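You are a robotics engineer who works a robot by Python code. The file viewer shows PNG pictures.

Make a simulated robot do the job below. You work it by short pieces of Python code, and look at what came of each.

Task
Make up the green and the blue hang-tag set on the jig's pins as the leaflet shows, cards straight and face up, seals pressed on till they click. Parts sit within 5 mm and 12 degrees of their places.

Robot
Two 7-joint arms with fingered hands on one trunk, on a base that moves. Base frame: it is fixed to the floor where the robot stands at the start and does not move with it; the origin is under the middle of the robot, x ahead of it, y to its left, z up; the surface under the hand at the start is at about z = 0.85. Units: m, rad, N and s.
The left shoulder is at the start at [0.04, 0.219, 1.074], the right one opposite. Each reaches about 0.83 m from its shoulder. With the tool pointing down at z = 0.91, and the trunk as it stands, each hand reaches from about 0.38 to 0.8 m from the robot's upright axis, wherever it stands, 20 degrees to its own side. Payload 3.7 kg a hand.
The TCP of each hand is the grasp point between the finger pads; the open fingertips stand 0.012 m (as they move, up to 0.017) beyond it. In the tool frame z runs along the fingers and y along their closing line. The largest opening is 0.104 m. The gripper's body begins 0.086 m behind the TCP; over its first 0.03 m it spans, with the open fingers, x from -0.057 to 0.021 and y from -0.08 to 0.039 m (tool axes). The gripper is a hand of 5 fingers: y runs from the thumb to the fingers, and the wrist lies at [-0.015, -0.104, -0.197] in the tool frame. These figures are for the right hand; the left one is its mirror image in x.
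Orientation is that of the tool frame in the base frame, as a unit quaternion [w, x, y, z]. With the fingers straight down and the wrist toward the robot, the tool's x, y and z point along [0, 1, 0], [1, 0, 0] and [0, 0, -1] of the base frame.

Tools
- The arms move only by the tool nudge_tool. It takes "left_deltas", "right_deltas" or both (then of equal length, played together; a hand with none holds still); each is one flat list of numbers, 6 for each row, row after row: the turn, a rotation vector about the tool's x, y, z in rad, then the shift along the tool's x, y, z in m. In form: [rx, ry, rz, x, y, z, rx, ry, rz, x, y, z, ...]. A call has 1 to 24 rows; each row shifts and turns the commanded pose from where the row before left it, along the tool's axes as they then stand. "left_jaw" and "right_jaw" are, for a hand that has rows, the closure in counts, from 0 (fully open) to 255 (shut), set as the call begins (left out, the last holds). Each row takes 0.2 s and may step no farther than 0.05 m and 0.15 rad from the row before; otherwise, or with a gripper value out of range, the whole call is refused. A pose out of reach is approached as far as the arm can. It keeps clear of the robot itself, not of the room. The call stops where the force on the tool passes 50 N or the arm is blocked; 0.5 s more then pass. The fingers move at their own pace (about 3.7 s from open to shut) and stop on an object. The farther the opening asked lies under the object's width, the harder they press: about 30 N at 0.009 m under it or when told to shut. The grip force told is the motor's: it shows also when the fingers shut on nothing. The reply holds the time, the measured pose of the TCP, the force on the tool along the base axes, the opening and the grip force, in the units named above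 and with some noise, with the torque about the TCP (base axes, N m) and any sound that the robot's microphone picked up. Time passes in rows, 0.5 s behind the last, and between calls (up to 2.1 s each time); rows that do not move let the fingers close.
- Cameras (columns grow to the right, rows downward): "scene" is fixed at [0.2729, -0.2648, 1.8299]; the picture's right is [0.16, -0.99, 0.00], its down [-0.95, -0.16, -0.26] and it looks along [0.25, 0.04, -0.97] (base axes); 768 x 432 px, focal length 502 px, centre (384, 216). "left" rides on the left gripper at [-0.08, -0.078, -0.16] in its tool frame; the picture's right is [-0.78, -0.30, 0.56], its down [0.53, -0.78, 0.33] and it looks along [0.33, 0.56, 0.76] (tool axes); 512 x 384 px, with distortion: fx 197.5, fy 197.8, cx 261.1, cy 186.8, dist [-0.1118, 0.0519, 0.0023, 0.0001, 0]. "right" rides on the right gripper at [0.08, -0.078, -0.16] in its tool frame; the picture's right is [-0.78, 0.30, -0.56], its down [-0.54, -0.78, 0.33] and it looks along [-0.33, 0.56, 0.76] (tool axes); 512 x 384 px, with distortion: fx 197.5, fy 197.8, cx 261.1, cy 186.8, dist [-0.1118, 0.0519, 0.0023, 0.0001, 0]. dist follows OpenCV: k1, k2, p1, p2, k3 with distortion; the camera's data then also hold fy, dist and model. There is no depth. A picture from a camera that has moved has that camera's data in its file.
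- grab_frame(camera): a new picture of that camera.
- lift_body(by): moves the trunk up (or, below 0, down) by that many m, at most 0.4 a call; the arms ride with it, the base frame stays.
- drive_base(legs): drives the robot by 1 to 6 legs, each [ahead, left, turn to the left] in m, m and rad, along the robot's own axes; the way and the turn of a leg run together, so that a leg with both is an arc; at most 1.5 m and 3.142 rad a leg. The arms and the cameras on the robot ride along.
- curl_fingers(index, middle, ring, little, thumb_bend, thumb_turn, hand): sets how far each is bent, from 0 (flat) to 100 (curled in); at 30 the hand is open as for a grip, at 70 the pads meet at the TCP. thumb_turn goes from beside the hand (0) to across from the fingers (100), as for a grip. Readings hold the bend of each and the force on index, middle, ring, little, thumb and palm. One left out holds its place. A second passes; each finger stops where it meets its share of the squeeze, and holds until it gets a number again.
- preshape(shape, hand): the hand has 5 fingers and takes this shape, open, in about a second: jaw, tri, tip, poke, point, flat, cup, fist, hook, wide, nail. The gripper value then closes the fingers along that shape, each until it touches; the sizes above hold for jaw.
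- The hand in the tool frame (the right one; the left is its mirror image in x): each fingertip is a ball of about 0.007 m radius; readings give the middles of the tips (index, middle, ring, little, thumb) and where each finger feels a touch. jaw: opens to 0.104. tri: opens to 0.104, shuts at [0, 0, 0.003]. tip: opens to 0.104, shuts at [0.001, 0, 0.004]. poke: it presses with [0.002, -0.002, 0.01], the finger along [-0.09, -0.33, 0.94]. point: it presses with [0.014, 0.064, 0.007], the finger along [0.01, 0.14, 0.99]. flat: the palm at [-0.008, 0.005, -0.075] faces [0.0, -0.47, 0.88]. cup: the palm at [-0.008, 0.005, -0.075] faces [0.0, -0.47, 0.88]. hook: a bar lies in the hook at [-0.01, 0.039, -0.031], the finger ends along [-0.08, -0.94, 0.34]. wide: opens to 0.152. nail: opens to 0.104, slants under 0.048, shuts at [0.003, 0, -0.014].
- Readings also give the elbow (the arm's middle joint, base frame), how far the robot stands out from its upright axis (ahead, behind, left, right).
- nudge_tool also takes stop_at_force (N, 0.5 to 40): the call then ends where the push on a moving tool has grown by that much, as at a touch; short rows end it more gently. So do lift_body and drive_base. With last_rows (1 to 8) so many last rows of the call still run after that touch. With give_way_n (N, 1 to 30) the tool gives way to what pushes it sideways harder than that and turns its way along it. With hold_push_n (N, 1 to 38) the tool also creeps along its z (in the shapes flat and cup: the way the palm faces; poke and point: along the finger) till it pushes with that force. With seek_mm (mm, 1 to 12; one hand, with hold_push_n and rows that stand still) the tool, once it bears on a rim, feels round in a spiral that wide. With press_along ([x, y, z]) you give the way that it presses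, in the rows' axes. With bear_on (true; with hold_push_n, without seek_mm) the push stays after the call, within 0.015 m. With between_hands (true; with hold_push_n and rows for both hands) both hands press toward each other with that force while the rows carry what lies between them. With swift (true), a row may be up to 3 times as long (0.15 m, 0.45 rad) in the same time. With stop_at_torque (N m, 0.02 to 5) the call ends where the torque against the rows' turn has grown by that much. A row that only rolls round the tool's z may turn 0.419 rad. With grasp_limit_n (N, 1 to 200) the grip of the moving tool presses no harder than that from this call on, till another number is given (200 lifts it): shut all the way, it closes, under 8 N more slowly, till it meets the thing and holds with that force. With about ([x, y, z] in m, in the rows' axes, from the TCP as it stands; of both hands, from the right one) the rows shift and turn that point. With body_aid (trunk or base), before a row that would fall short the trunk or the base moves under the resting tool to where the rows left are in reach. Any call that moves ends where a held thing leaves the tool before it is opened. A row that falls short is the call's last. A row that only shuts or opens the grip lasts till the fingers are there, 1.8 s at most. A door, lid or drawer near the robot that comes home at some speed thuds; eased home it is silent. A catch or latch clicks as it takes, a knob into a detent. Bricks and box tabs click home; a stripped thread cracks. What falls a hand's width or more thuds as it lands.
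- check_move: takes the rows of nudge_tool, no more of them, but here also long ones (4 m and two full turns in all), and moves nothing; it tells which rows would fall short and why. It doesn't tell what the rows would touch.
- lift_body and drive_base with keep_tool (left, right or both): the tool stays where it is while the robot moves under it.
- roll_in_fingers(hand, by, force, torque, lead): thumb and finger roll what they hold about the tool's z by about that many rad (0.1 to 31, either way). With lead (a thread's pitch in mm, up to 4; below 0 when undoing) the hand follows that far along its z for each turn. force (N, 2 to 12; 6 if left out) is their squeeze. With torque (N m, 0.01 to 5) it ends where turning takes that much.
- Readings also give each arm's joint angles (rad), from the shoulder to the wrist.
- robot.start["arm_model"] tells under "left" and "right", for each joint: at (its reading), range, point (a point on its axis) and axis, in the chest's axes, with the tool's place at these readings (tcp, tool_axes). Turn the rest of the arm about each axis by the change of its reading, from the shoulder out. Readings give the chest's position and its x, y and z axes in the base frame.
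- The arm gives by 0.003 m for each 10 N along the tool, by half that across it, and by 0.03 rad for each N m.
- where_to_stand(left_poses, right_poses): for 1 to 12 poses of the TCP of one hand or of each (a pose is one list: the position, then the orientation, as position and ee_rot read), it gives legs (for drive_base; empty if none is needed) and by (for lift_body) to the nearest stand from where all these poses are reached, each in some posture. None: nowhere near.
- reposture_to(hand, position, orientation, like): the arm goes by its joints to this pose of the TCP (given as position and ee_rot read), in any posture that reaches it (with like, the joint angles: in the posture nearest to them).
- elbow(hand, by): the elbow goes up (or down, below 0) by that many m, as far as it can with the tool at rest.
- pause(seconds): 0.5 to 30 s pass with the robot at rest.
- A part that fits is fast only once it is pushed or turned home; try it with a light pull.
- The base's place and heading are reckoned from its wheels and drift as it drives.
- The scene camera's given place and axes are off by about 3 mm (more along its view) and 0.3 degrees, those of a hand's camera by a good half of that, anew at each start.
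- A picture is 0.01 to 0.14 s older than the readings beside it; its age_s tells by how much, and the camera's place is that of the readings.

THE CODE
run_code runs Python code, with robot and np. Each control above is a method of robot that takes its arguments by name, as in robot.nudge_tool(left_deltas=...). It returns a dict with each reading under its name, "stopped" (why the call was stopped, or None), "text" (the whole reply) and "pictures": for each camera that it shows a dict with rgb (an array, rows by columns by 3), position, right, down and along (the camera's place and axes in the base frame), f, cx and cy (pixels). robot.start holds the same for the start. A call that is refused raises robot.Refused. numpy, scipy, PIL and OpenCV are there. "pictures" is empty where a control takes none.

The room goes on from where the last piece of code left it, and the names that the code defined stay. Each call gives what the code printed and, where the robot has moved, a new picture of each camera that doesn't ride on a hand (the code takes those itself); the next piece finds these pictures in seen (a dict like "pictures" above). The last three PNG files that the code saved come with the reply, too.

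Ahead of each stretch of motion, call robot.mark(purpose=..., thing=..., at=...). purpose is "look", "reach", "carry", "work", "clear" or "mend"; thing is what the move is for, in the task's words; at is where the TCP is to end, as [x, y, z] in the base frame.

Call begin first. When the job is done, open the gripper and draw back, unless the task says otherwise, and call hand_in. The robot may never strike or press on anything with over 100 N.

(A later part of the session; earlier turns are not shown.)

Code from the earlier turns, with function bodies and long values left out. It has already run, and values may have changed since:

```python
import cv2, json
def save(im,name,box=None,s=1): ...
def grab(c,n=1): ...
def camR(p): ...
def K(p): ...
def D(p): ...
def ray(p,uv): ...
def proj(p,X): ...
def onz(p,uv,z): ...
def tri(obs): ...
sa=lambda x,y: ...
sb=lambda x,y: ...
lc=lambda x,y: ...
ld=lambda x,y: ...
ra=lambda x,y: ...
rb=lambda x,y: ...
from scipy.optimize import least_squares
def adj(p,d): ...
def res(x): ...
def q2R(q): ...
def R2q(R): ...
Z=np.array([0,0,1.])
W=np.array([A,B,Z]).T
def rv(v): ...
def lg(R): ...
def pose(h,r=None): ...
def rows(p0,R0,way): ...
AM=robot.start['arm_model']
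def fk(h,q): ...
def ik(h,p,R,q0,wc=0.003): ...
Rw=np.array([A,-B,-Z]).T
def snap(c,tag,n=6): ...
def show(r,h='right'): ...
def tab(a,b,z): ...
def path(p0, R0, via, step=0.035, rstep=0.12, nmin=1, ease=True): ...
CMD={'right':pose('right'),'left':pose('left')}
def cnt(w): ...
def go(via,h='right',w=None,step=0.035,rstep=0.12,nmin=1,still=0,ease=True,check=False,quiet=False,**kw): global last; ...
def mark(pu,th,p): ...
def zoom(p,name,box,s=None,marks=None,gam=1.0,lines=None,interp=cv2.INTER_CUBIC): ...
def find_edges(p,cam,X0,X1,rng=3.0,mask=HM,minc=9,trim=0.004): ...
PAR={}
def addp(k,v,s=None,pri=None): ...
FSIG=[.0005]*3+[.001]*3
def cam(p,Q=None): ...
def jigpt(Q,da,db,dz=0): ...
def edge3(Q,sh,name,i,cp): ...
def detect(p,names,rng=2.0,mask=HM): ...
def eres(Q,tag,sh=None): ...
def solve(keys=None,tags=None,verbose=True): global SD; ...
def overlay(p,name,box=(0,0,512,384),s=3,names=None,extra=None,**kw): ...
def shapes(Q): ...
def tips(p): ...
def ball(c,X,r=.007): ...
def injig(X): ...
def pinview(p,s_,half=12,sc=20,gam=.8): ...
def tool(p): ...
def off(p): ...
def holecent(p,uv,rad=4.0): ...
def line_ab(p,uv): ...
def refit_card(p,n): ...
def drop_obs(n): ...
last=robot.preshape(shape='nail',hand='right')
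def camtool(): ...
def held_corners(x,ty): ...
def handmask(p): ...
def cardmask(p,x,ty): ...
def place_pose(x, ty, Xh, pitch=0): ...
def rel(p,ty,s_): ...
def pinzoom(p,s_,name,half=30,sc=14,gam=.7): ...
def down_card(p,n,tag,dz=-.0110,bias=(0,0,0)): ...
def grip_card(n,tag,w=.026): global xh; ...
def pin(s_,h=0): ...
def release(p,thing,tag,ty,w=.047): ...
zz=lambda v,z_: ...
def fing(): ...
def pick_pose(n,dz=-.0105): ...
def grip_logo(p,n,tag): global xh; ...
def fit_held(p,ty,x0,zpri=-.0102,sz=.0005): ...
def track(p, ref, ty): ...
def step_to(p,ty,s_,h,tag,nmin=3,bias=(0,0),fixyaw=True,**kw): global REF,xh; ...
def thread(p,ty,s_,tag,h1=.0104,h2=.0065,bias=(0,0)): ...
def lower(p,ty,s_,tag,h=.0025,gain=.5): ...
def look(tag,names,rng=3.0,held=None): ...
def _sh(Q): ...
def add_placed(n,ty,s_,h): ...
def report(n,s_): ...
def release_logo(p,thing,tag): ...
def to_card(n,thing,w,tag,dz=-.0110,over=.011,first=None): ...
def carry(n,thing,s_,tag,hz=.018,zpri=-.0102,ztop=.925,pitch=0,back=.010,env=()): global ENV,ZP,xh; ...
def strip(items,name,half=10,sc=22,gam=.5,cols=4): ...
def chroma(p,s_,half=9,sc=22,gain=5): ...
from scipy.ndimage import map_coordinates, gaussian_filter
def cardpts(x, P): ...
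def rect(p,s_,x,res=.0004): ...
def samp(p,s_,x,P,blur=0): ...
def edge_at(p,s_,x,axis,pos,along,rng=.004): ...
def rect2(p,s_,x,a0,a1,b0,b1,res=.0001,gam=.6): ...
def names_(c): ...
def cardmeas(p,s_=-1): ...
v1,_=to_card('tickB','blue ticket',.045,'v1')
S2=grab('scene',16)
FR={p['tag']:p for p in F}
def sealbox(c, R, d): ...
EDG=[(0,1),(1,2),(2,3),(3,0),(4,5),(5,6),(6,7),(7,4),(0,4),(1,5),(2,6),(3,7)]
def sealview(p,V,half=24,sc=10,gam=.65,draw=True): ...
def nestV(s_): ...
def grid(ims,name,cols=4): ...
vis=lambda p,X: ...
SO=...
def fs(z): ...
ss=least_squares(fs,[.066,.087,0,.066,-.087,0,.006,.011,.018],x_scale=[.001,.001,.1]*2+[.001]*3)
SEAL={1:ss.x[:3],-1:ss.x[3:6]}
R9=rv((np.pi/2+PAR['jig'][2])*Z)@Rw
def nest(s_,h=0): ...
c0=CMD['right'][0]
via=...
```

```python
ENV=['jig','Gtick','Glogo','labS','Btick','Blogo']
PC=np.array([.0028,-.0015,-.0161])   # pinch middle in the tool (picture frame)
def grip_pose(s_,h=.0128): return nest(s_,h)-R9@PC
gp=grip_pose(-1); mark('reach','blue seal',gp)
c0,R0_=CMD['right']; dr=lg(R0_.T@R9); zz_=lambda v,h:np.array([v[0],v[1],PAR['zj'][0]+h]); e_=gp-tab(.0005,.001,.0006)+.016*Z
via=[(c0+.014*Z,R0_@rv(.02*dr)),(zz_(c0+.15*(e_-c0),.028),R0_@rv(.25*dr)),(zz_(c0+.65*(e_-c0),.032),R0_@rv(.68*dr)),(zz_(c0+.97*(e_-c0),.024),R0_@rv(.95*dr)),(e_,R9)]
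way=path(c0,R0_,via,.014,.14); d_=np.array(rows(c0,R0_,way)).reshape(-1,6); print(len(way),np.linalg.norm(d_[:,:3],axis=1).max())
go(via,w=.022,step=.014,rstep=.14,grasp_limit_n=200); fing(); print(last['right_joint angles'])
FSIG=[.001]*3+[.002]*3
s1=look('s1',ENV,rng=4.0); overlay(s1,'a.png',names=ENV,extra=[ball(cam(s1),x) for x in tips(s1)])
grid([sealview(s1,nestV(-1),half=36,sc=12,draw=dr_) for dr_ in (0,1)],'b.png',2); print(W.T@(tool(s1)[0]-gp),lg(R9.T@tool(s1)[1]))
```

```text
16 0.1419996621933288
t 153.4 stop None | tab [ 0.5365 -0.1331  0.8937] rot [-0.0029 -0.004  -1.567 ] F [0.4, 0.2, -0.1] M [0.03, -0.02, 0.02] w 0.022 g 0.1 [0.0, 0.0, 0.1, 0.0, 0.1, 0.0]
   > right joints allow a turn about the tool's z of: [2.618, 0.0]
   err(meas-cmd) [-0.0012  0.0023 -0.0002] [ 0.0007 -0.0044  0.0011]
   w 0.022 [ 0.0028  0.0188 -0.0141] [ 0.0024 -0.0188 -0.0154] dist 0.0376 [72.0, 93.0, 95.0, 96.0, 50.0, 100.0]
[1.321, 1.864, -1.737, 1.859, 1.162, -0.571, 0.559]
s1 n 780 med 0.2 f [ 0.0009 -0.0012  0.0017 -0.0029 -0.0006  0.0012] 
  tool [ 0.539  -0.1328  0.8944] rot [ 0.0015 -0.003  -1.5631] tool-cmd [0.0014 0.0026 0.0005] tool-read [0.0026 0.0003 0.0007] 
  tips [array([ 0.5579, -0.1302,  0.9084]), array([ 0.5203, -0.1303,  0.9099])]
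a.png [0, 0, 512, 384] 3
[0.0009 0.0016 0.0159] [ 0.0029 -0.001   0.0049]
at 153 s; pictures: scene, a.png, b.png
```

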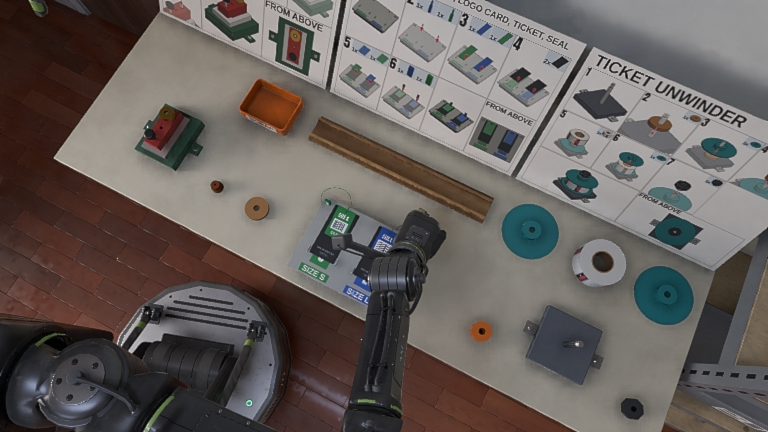

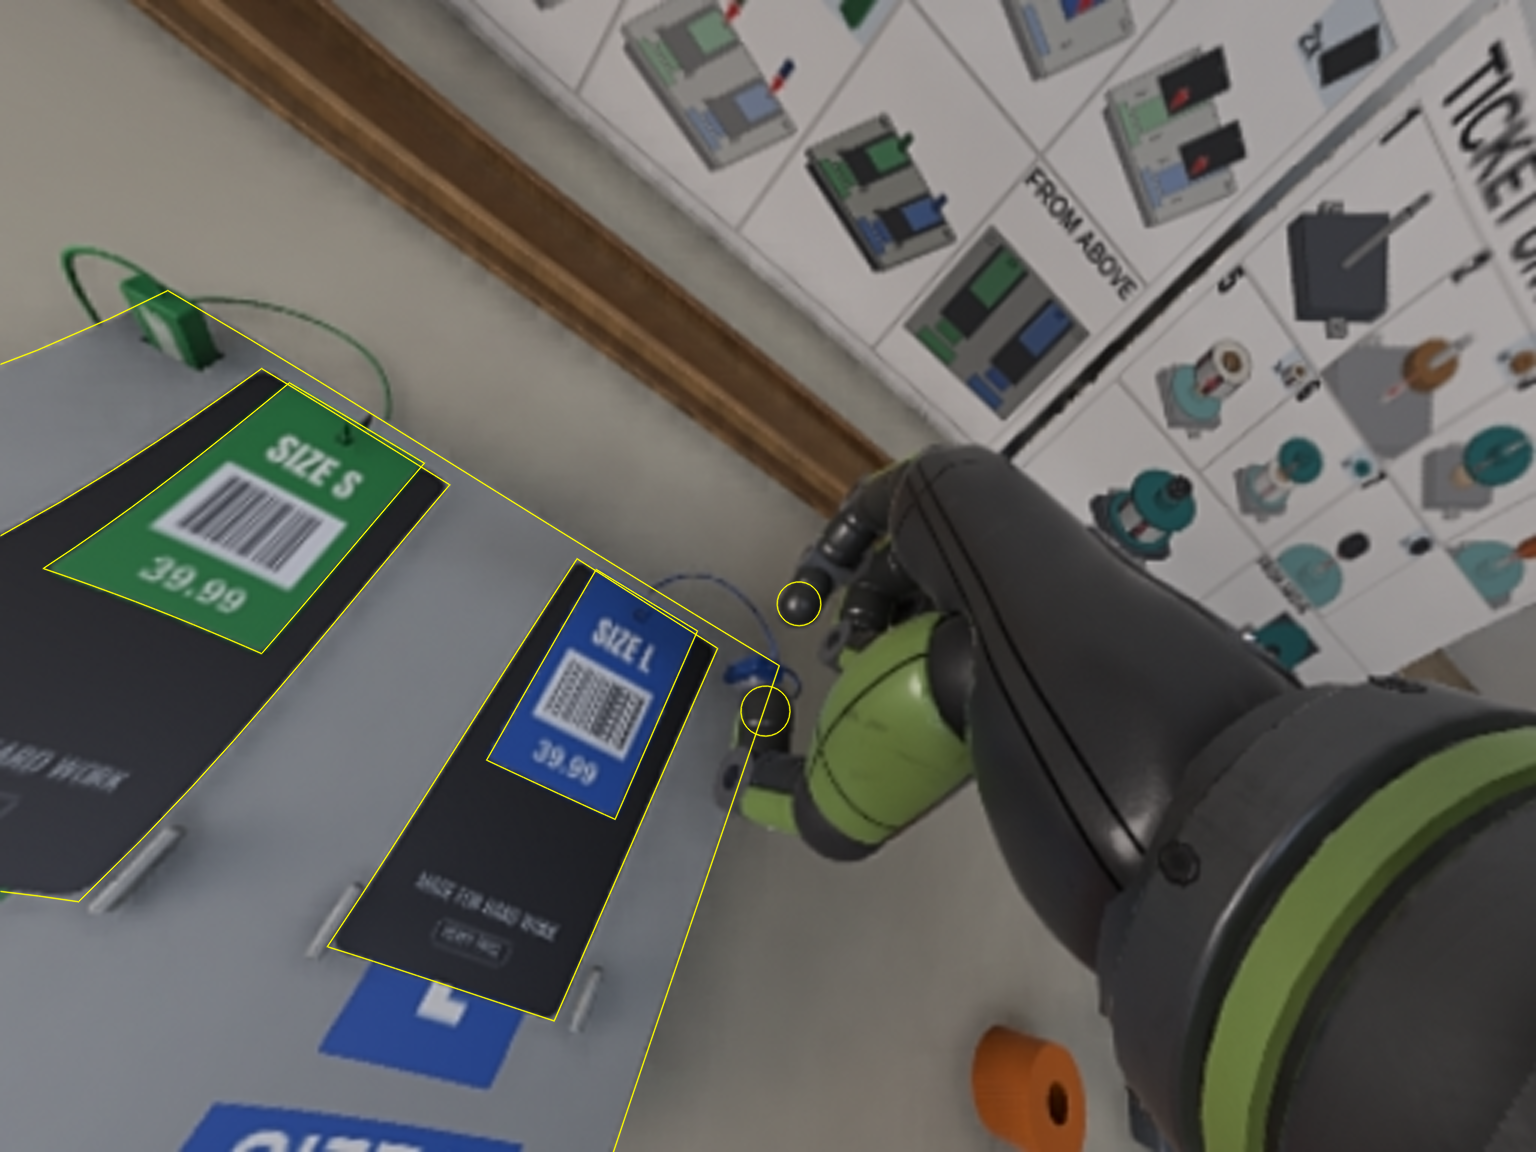

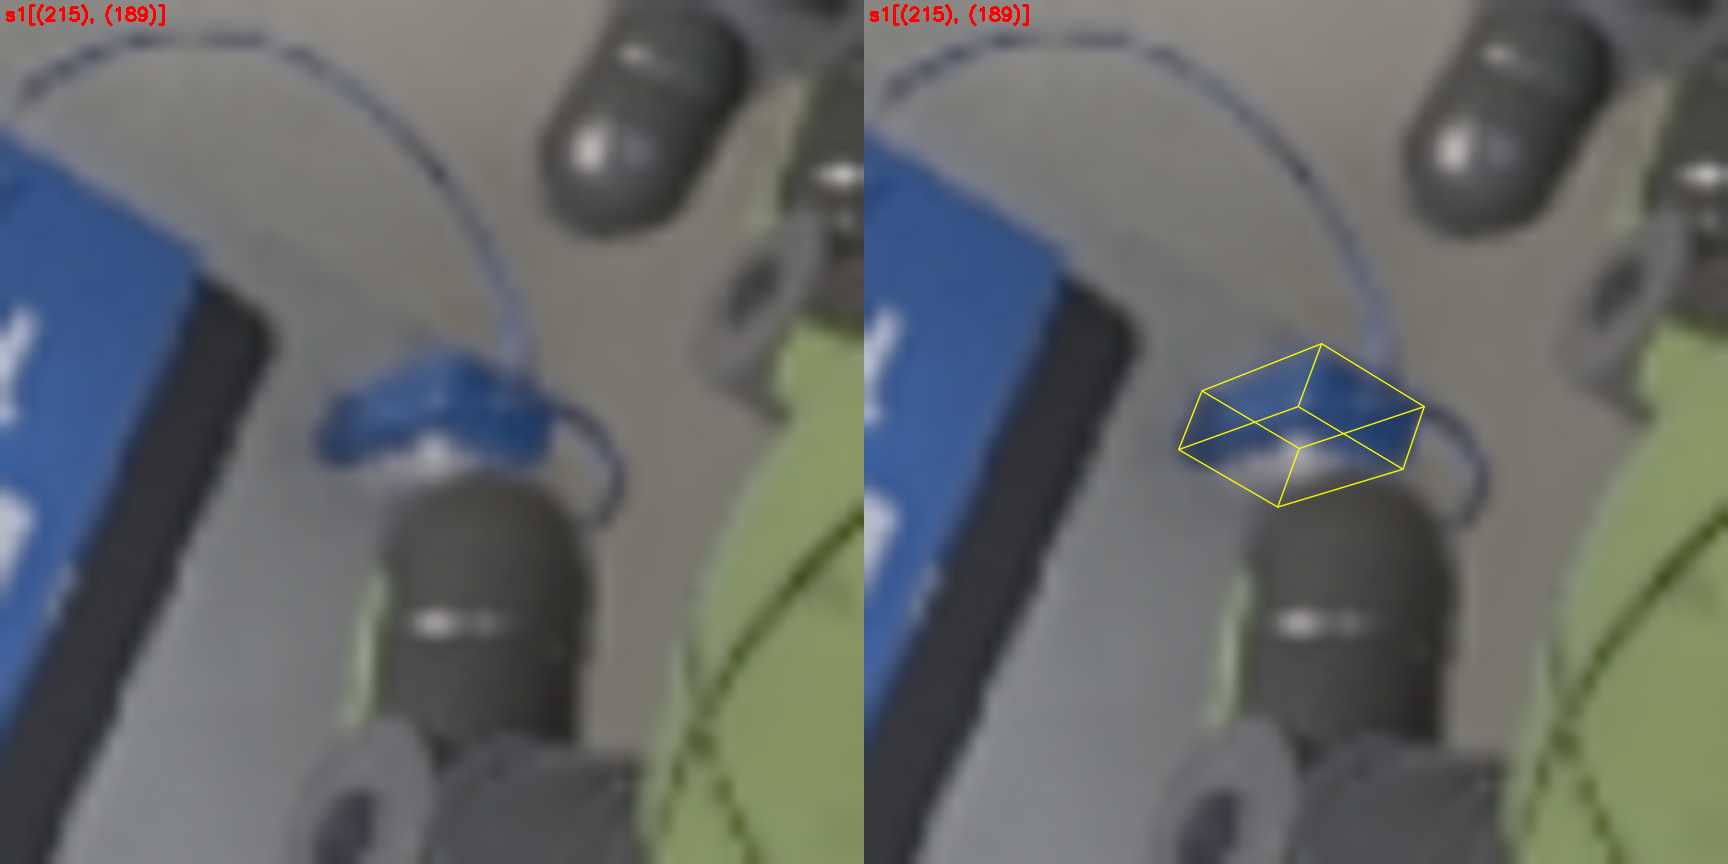

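```python
print(AM['right']['range'])
g_=grab('right',24); s1['rgb']=g_['rgb']
strip([('s1',1),('s1',-1),('t4',1),('v4',-1),('u11',-1),('u12',-1),('l14',1),('t0',1)],'a.png',half=10,sc=22,gam=.6)
zoom(s1,'b.png',(85,275,215,365),10,gam=.7)
grid([sealview(s1,nestV(1),half=30,sc=14,draw=dr_) for dr_ in (0,1)],'c.png',2)
```

```text
[[-1.15192, 2.96706], [-0.40143, 2.56563], [-2.56563, 2.56563], [0.03491, 2.51327], [-2.86234, 2.86234], [-2.00713, 2.00713], [-3.00197, 3.00197]]
b.png [85, 275, 215, 365] 10
at 153 s; pictures: a.png, b.png, c.png
```

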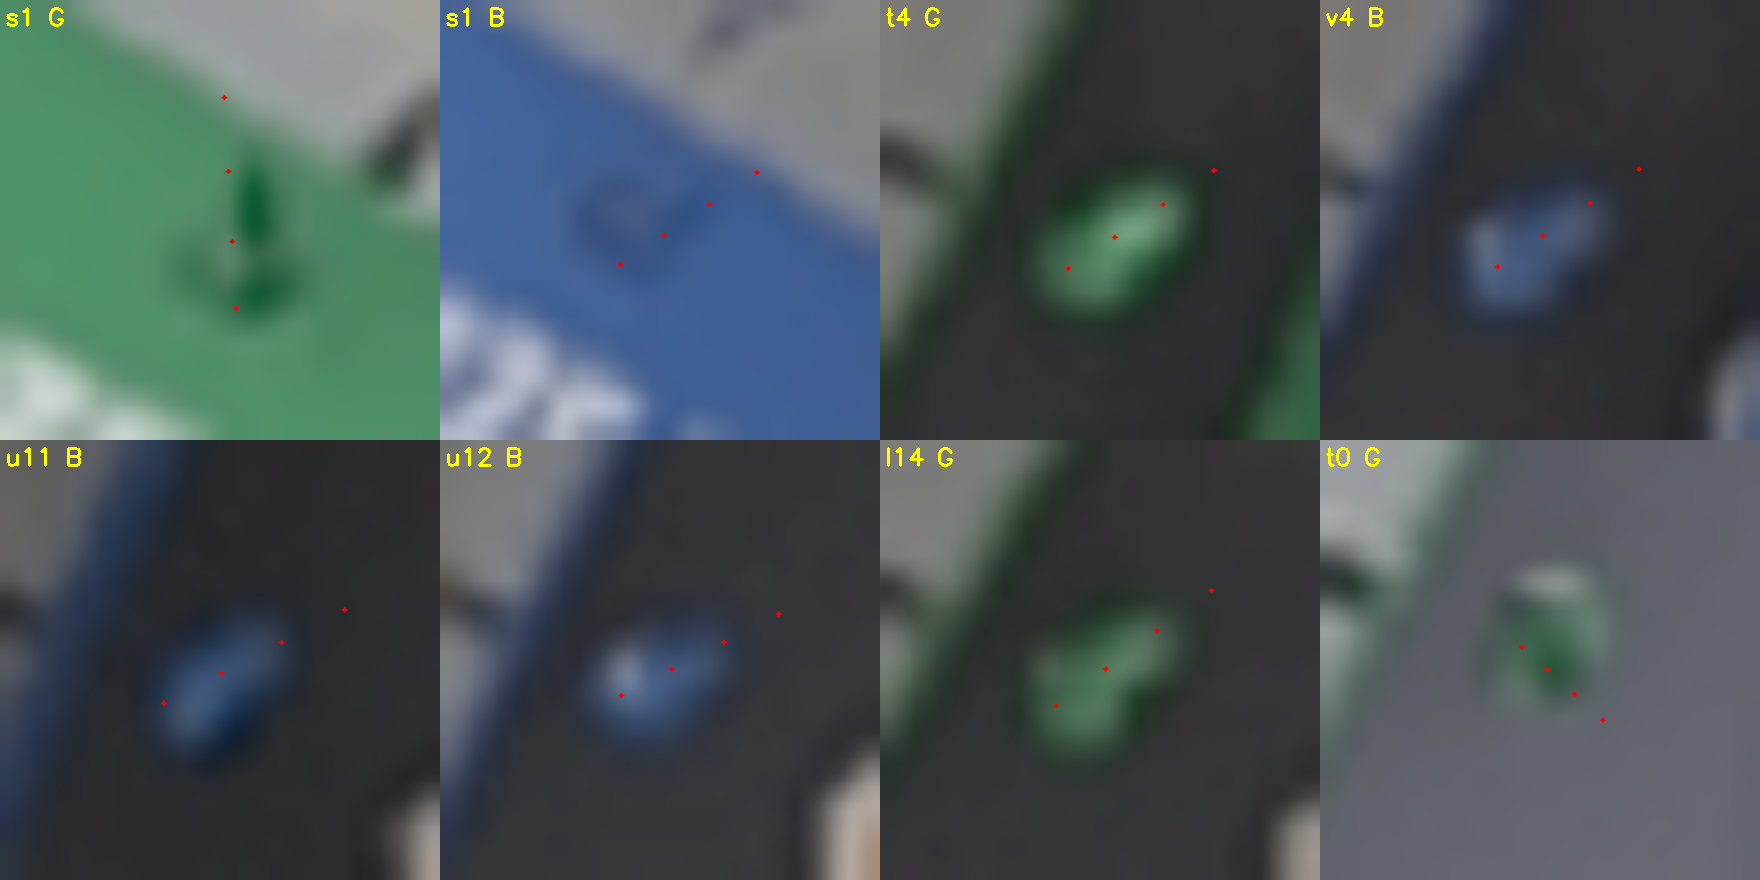

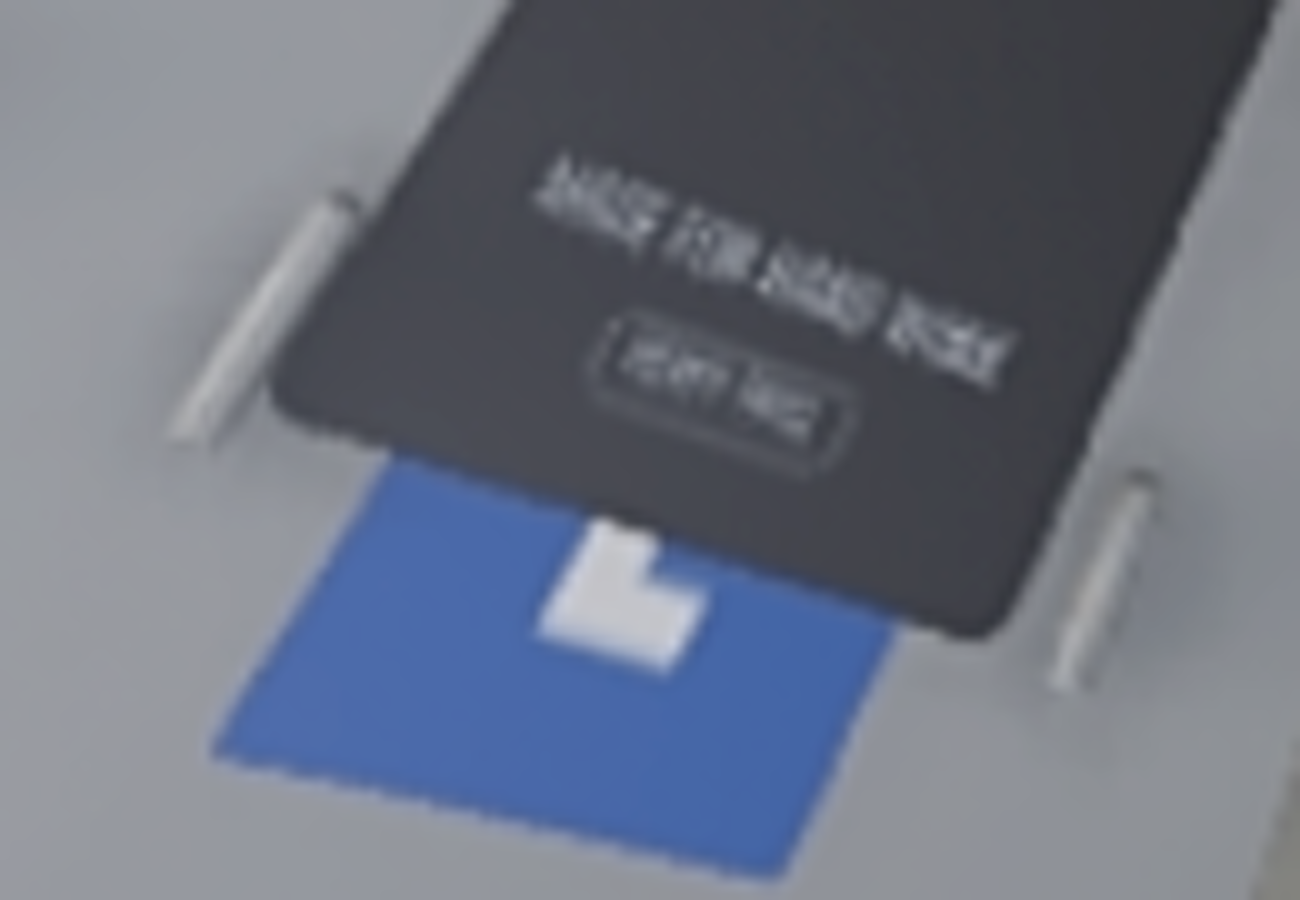

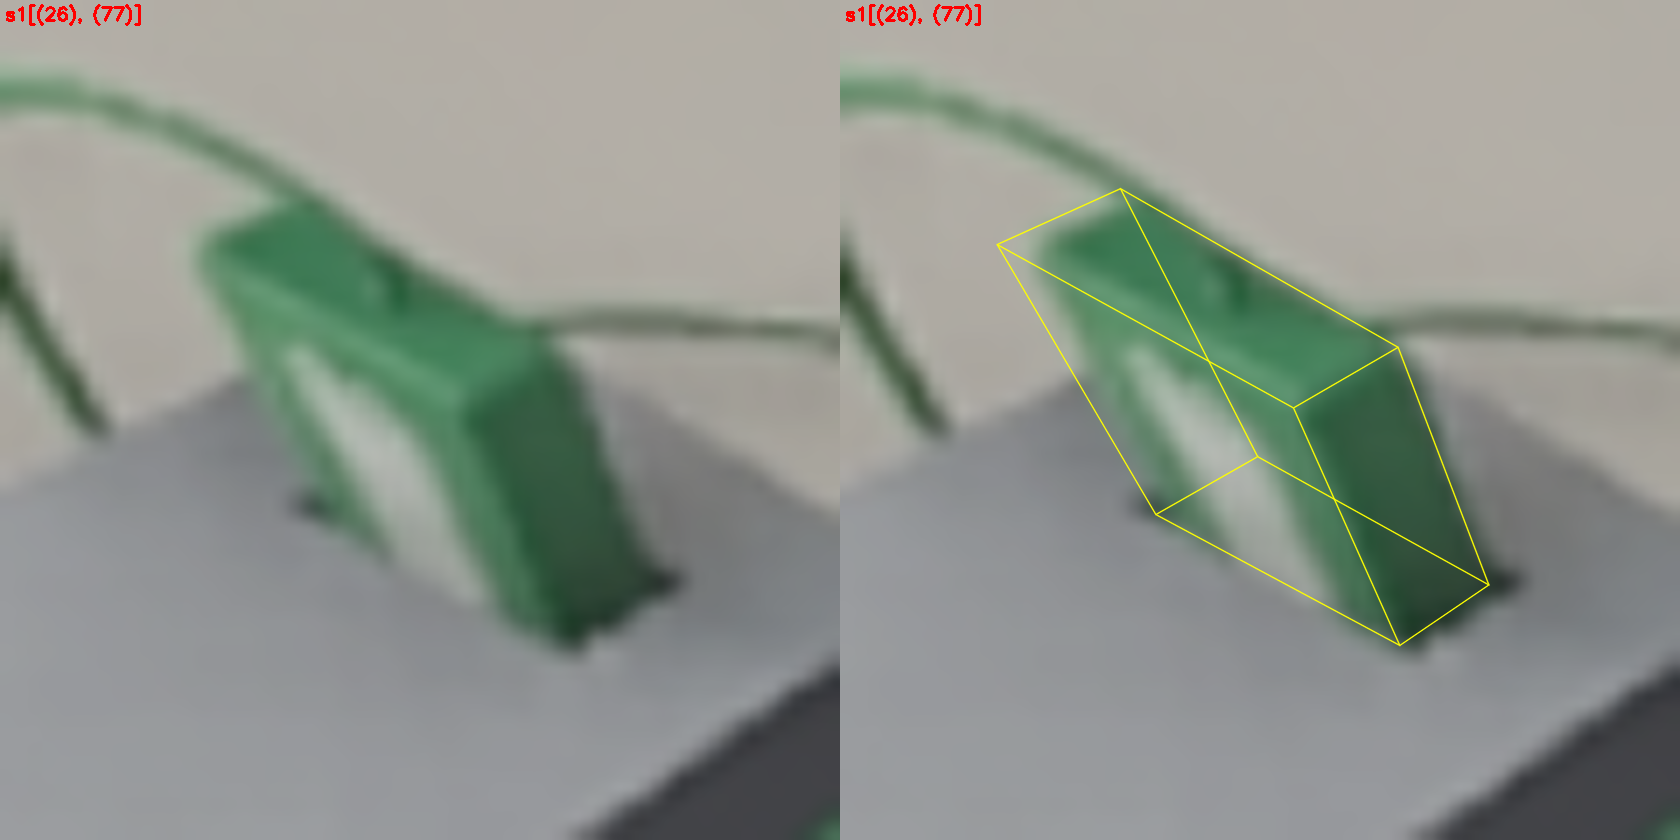

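```python
SEAL[1]=np.array([.0660,.0874,0]); SEAL[-1][2]=0; SD_=np.array([.0055,.010,.019])
gp=grip_pose(-1)
go([(CMD['right'][0]+W@np.array([-.0004,-.0015,-.0161]),R9)],step=.005,stop_at_force=3); fing()
s2=look('s2',ENV); print(W.T@(tool(s2)[0]-gp),lg(R9.T@tool(s2)[1]))
print('tips-seal',[np.round(W.T@(x-nest(-1))*1e3,1) for x in tips(s2)])
grid([sealview(s2,nestV(-1),half=36,sc=12,draw=dr_) for dr_ in (0,1)],'b.png',2)
```

```text
t 154.7 stop None | tab [ 0.5355 -0.1355  0.8764] rot [ 0.0019 -0.0025 -1.5642] F [-0.2, 0.1, 0.2] M [-0.01, 0.02, -0.02] w 0.022 g 0.1 [0.1, 0.0, 0.0, 0.0, 0.1, 0.0]
   > right joints allow a turn about the tool's z of: [2.618, 0.0]
   err(meas-cmd) [-0.0017  0.0014 -0.0014] [ 0.0028 -0.0004  0.0039]
   w 0.022 [ 0.0028  0.0188 -0.0141] [ 0.0024 -0.0188 -0.0154] dist 0.0376 [72.0, 93.0, 95.0, 96.0, 50.0, 100.0]
s2 n 799 med 0.19 f [ 0.001  -0.0007 -0.0005 -0.0028 -0.0011  0.0012] 
  tool [ 0.5377 -0.1341  0.8784] rot [ 0.0035 -0.0031 -1.5618] tool-cmd [0.0005 0.0028 0.0007] tool-read [0.0022 0.0014 0.002 ] 
  tips [array([ 0.5566, -0.1315,  0.8924]), array([ 0.519 , -0.1316,  0.8939])]
[-0.0004  0.0003 -0.    ] [0.0042 0.0002 0.0063]
tips-seal [array([20. ,  0.1, 10.7]), array([-17.6,   0. ,  12.1])]
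at 155 s; pictures: scene, b.png
```

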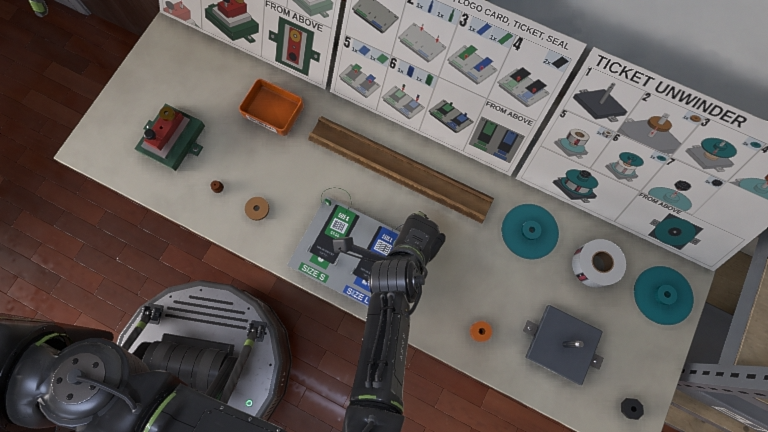

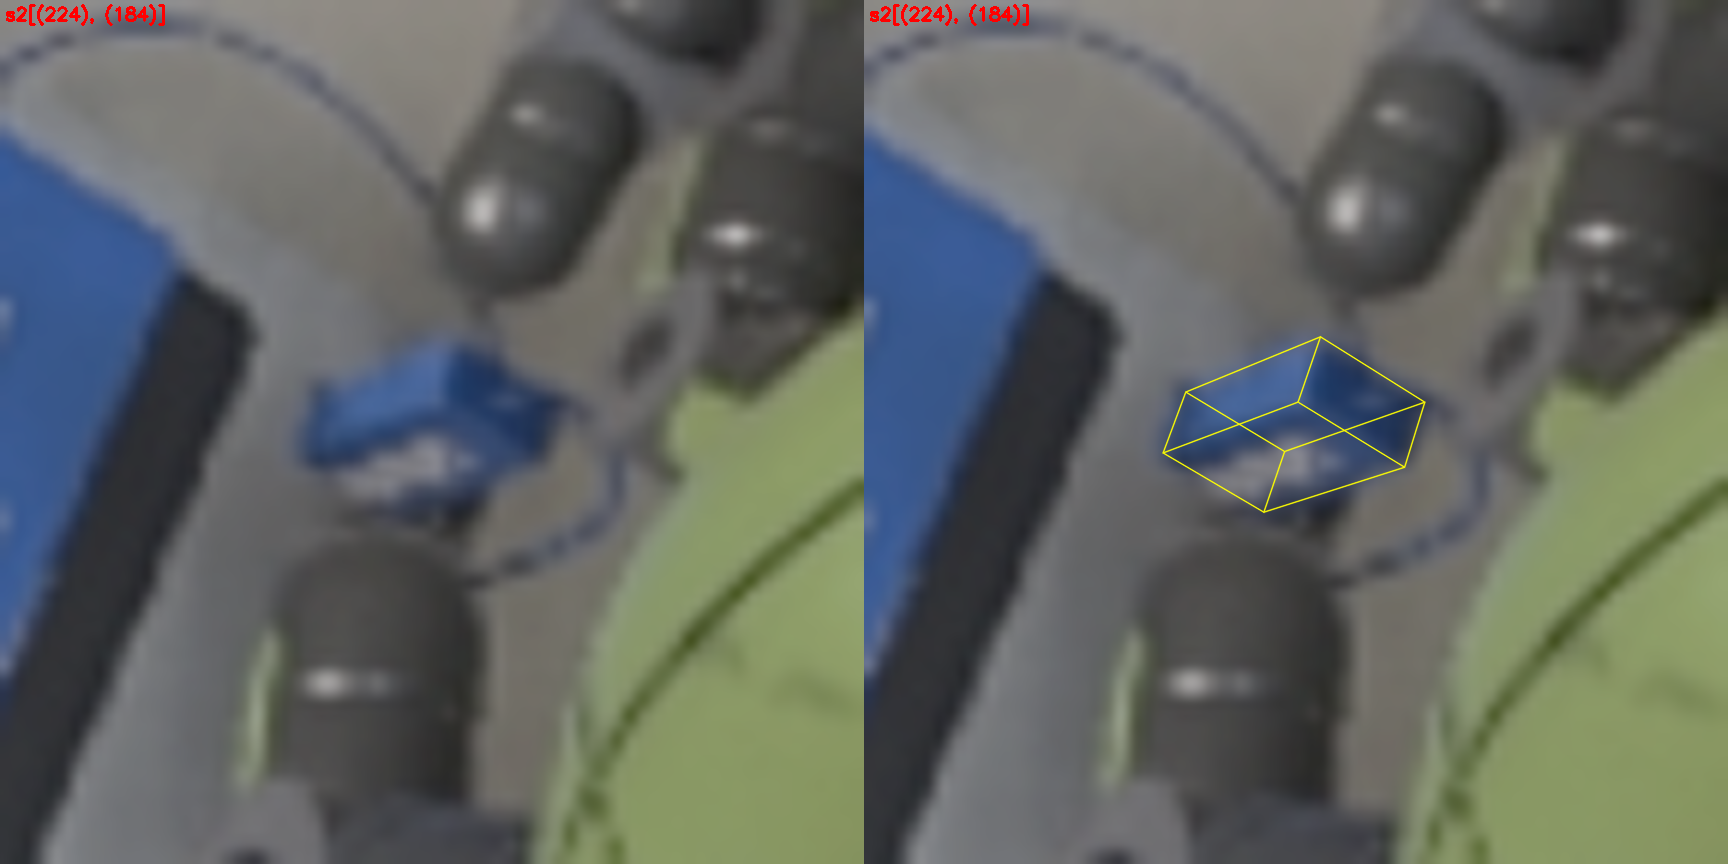

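```python
def tch():
    ft=np.array(last['right_fingertips']); tc=last.get('right_touch'); print('   tips',ft[0],ft[4],'touch-rel',tc and [None if tc[i] is None else np.round((np.array(tc[i])-ft[i])*1e3,1) for i in (0,4)])
    for ln in last['text'].split('\n'):
        if any(k in ln.lower() for k in ('sound','click','heard','thud','note')): print('   !!',ln)
go([(CMD['right'][0]+W@np.array([-.0007,0,.0003]),R9)],w=0,nmin=1,still=6,grasp_limit_n=10); tch()
s3=look('s3',ENV); print(W.T@(tool(s3)[0]-gp),lg(R9.T@tool(s3)[1]))
print('tips-seal',[np.round(W.T@(x-nest(-1))*1e3,1) for x in tips(s3)])
grid([sealview(s3,nestV(-1),half=36,sc=12,draw=dr_) for dr_ in (0,1)],'b.png',2)
```

```text
t 157.5 stop None | tab [ 0.5366 -0.135   0.8801] rot [-0.0044  0.0007 -1.5626] F [4.6, -2.6, 0.1] M [0.02, 0.0, -0.05] w 0.0022 g 9.8 [9.7, 0.0, 0.0, 0.0, 5.2, 0.0]
   > right_mean force: [3.63, -1.41, -0.24]
   > right_touch: [[0.0061, 0.0005, -0.0085], -, -, -, [0.0039, -0.0045, -0.0156]]
   > right joints allow a turn about the tool's z of: [2.618, 0.0]
   err(meas-cmd) [0.0001 0.0019 0.002 ] [-0.0032 -0.0024  0.0055]
   tips [ 0.0061  0.0058 -0.0128] [ 0.0033 -0.0106 -0.0164] touch-rel [array([ 0. , -5.3,  4.3]), array([0.6, 6.1, 0.8])]
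s3 n 798 med 0.2 f [ 0.0003 -0.0013  0.0013 -0.0016 -0.0013  0.0006] 
  tool [ 0.5386 -0.1345  0.8796] rot [ 0.0014 -0.0021 -1.5613] tool-cmd [0.0021 0.0024 0.0016] tool-read [ 0.002   0.0005 -0.0005] 
  tips [array([ 0.5445, -0.1284,  0.8924]), array([ 0.5281, -0.1311,  0.8961])]
[ 0.0005 -0.0001  0.0012] [ 0.0022 -0.0005  0.0068]
tips-seal [array([ 7.8,  3.2, 10.7]), array([-8.6,  0.5, 14.3])]
at 158 s; pictures: scene, b.png
```

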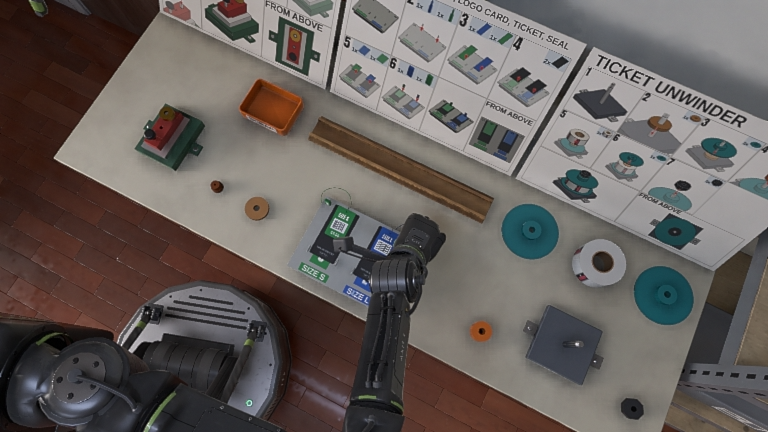

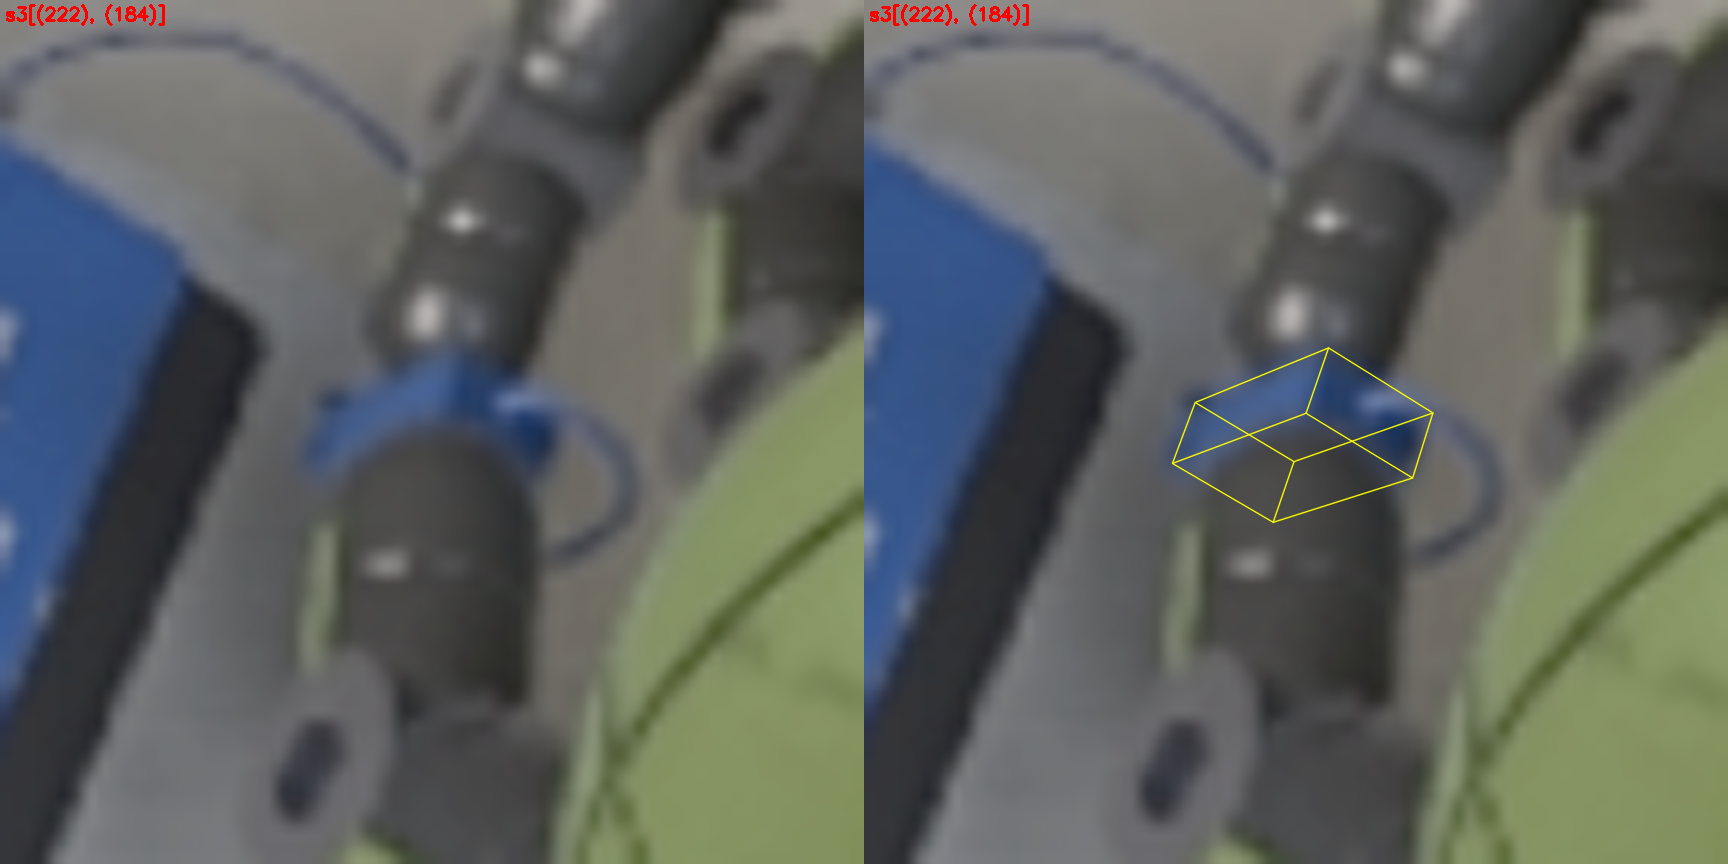

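```python
mark('carry','blue seal',pin(-1,.0128+.008)-R9@PC)
c0=CMD['right'][0]
go([(c0+W@np.array([.0008,0,.002]),R9),(c0+W@np.array([.0009,0,.012]),R9),(c0+W@np.array([.0009,.002,.024]),R9)],step=.005,stop_at_force=9); tch()
s4=look('s4',ENV); print(W.T@(tool(s4)[0]-gp),lg(R9.T@tool(s4)[1]))
t3_,R3_=tool(s3); Vt=(nestV(-1)-t3_)@R3_
heldV=lambda p,V:tool(p)[0]+V@tool(p)[1].T
grid([sealview(s4,heldV(s4,Vt),half=36,sc=12,draw=dr_) for dr_ in (0,1)],'b.png',2)
```

```text
t 159.3 stop None | tab [ 0.5363 -0.1337  0.9024] rot [-0.0029 -0.004  -1.5626] F [0.2, -0.1, 0.4] M [0.0, 0.0, -0.04] w 0.0004 g 9.9 [8.3, 0.1, 0.1, 0.0, 8.3, 0.0]
   > right_touch: [[0.0048, 0.0001, -0.0129], -, -, -, [0.0024, -0.0067, -0.0141]]
   > right joints allow a turn about the tool's z of: [2.618, 0.0]
   err(meas-cmd) [-0.0011  0.0012  0.0003] [ 0.0007 -0.0044  0.0055]
   tips [ 0.0041  0.0055 -0.0139] [ 0.0034 -0.0111 -0.0149] touch-rel [array([ 0.7, -5.4,  1. ]), array([-1. ,  4.4,  0.8])]
s4 n 769 med 0.2 f [-0.001  -0.0011  0.0012 -0.0032 -0.001   0.002 ] 
  tool [ 0.5388 -0.1332  0.9023] rot [ 0.003  -0.0034 -1.5633] tool-cmd [0.0014 0.0017 0.0002] tool-read [ 0.0025  0.0005 -0.0001] 
  tips [array([ 0.5444, -0.1291,  0.9161]), array([ 0.5278, -0.1297,  0.9172])]
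[0.0007 0.0012 0.0238] [ 0.0041 -0.0002  0.0047]
at 160 s; pictures: scene, b.png
```

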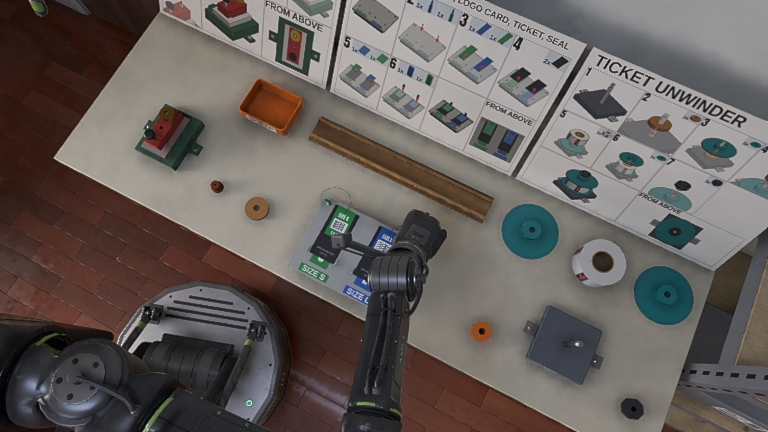

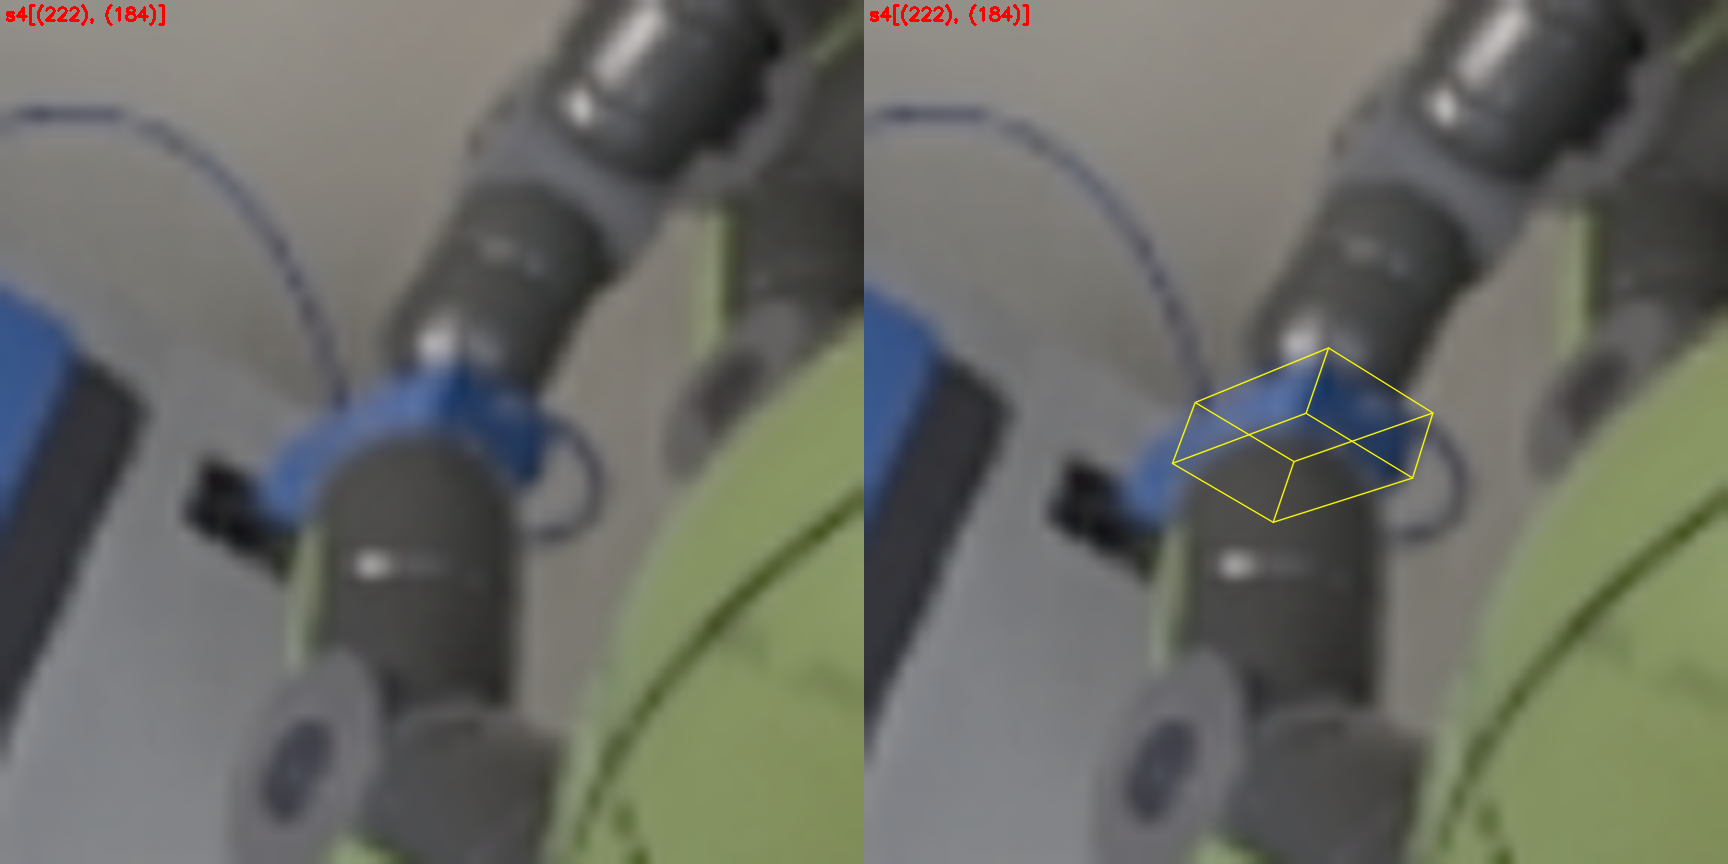

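```python
s4['rgb']=grab('right',30)['rgb']
Rs0=np.array([[0,1,0],[1,0,0],[0,0,-1.]])  # seal axes (thin, wide, up) in the tool
def sealV(x):  # x: top centre (3), rotvec (3), length  -> corners in the tool frame
    R=rv(x[3:6])@Rs0; return sealbox(x[:3]-R[:,2]*x[6],R,[SD_[0],SD_[1],x[6]])
FACES=[(4,5,6,7),(0,3,7,4),(2,3,7,6)]
def soft(poly,X,Y,sh=.35):
    poly=np.array(poly); c=poly.mean(0); m=np.ones_like(X)
    for a_,b_ in zip(poly,np.roll(poly,-1,0)):
        n=np.array([b_[1]-a_[1],a_[0]-b_[0]]); n/=np.linalg.norm(n)+1e-9
        if n@(c-a_)<0: n=-n
        m=m*np.clip(.5+((X-a_[0])*n[0]+(Y-a_[1])*n[1])/(2*sh),0,1)
    return m
def chromaof(p,s_):
    x=p['rgb'].astype(float); return (x[...,2]-x[...,0]) if s_<0 else (x[...,1]-(x[...,0]+x[...,2])/2)*2
def fit_seal(p,s_,xs,sig,thumb=None,name='a.png',box=(232,203,280,240),free=None,excl=None):
    ct=camtool(); K_=3; xs=np.array(xs,float); sig=np.array(sig,float)
    X,Y=np.meshgrid(box[0]+(np.arange((box[2]-box[0])*K_)+.5)/K_,box[1]+(np.arange((box[3]-box[1])*K_)+.5)/K_)
    C=chromaof(p,s_)[box[1]:box[3],box[0]:box[2]]; occ=np.ones_like(X)
    if thumb is not None:
        cx,cy,r=thumb; dd=np.hypot(X-cx,np.minimum(Y-cy,0)); occ=np.clip(.5+(dd-r)/.7,0,1)
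    dn=lambda m:gaussian_filter(m,.95*K_)[1::K_,1::K_]
    u0=proj(ct,sealV(xs)); near=gaussian_filter(sum(soft(u0[list(f_)],X,Y) for f_ in FACES)*occ,2.2*K_)[1::K_,1::K_]>.04
    if excl is not None: near&=~excl(X[1::K_,1::K_],Y[1::K_,1::K_])
    def model(x):
        u=proj(ct,sealV(x)); Bs=[dn(soft(u[list(f_)],X,Y)*occ) for f_ in FACES]
        Bs+= [Bs[1]*(X[1::K_,1::K_]-u0[:,0].mean())/10,np.ones_like(C)]
        M=np.array([b_[near] for b_ in Bs]).T; k=np.linalg.solve(M.T@M+1e-3*np.eye(5),M.T@C[near]); return sum(k_*b_ for k_,b_ in zip(k,Bs)),k
    r=least_squares(lambda d:np.r_[(model(xs+d*sig)[0]-C)[near]/9,d],np.zeros(7),loss='soft_l1',jac='3-point')
    x=xs+r.x*sig; Mo,k=model(x); V=sealV(x); bc=V[:4].mean(0)
    print(p['tag'],'seal top',x[:3],'rot',x[3:6],'L %.4f'%x[6],'bottom',bc,'px',proj(ct,bc)[0],'rms %.1f'%np.std((Mo-C)[near]),'amp',k.round())
    u=proj(ct,V); ims=[]
    for I in (C,Mo):
        q={'rgb':np.zeros((384,512,3),'u1')}; q['rgb'][box[1]:box[3],box[0]:box[2]]=np.clip(30+I*2.6,0,255)[...,None]; ims.append(zoom(q,None,box,18))
    grid([zoom(p,None,box,18,gam=.65),zoom(p,None,box,18,gam=.65,lines=[u[list(e)] for e in EDG])]+ims,name,2)
    p['seal']=x; return x
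def nest_in_tool(p,s_):
    t,R=tool(p); return np.r_[R.T@(nest(s_,SD_[2])-t),lg(R.T@W@rv(PAR['jig'][2]*Z)@Rs0.T),SD_[2]]
for p_,th,nm in ((s2,None,'a.png'),(s3,(258.6,227.8,8.4),'b.png')):
    xn=nest_in_tool(p_,-1); print('nominal',xn,proj(camtool(),sealV(xn)[:4].mean(0))); fit_seal(p_,-1,xn,[.001,.001,.0001,.05,.001,.05,.003],thumb=th,name=nm)
xn=nest_in_tool(s3,-1); xn[6]=.025; xn[3]=.055; xn[1]-=.001
xs_=fit_seal(s4,-1,xn,[.001,.001,.0003,.05,.01,.05,.003],thumb=(256.8,228.4,8.4),name='c.png')
```

```text
nominal [ 0.0025 -0.0012 -0.0223 -0.0042 -0.0002 -0.0063  0.019 ] [[254.0744 221.6884]]
s2 seal top [ 0.0029 -0.0017 -0.0223] rot [-0.0239 -0.0002 -0.0831] L 0.0192 bottom [ 0.0029 -0.0012 -0.0031] px [253.5827 221.6254] rms 6.5 amp [49. 95. 24. 35.  1.]
nominal [ 0.0028 -0.002  -0.0211 -0.0022  0.0005 -0.0068  0.019 ] [[252.8523 222.5457]]
s3 seal top [ 0.0032 -0.0017 -0.0211] rot [ 0.0183  0.0005 -0.0931] L 0.0200 bottom [ 0.0032 -0.0021 -0.0011] px [251.9816 222.6922] rms 4.4 amp [49. 71. 24. 12.  0.]
s4 seal top [ 0.0036 -0.0026 -0.0211] rot [ 0.0883  0.0048 -0.0626] L 0.0254 bottom [ 0.0037 -0.0048  0.0043] px [247.7538 225.9868] rms 5.4 amp [44. 75. 44. 10. -3.]
at 160 s; pictures: a.png, b.png, c.png
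```

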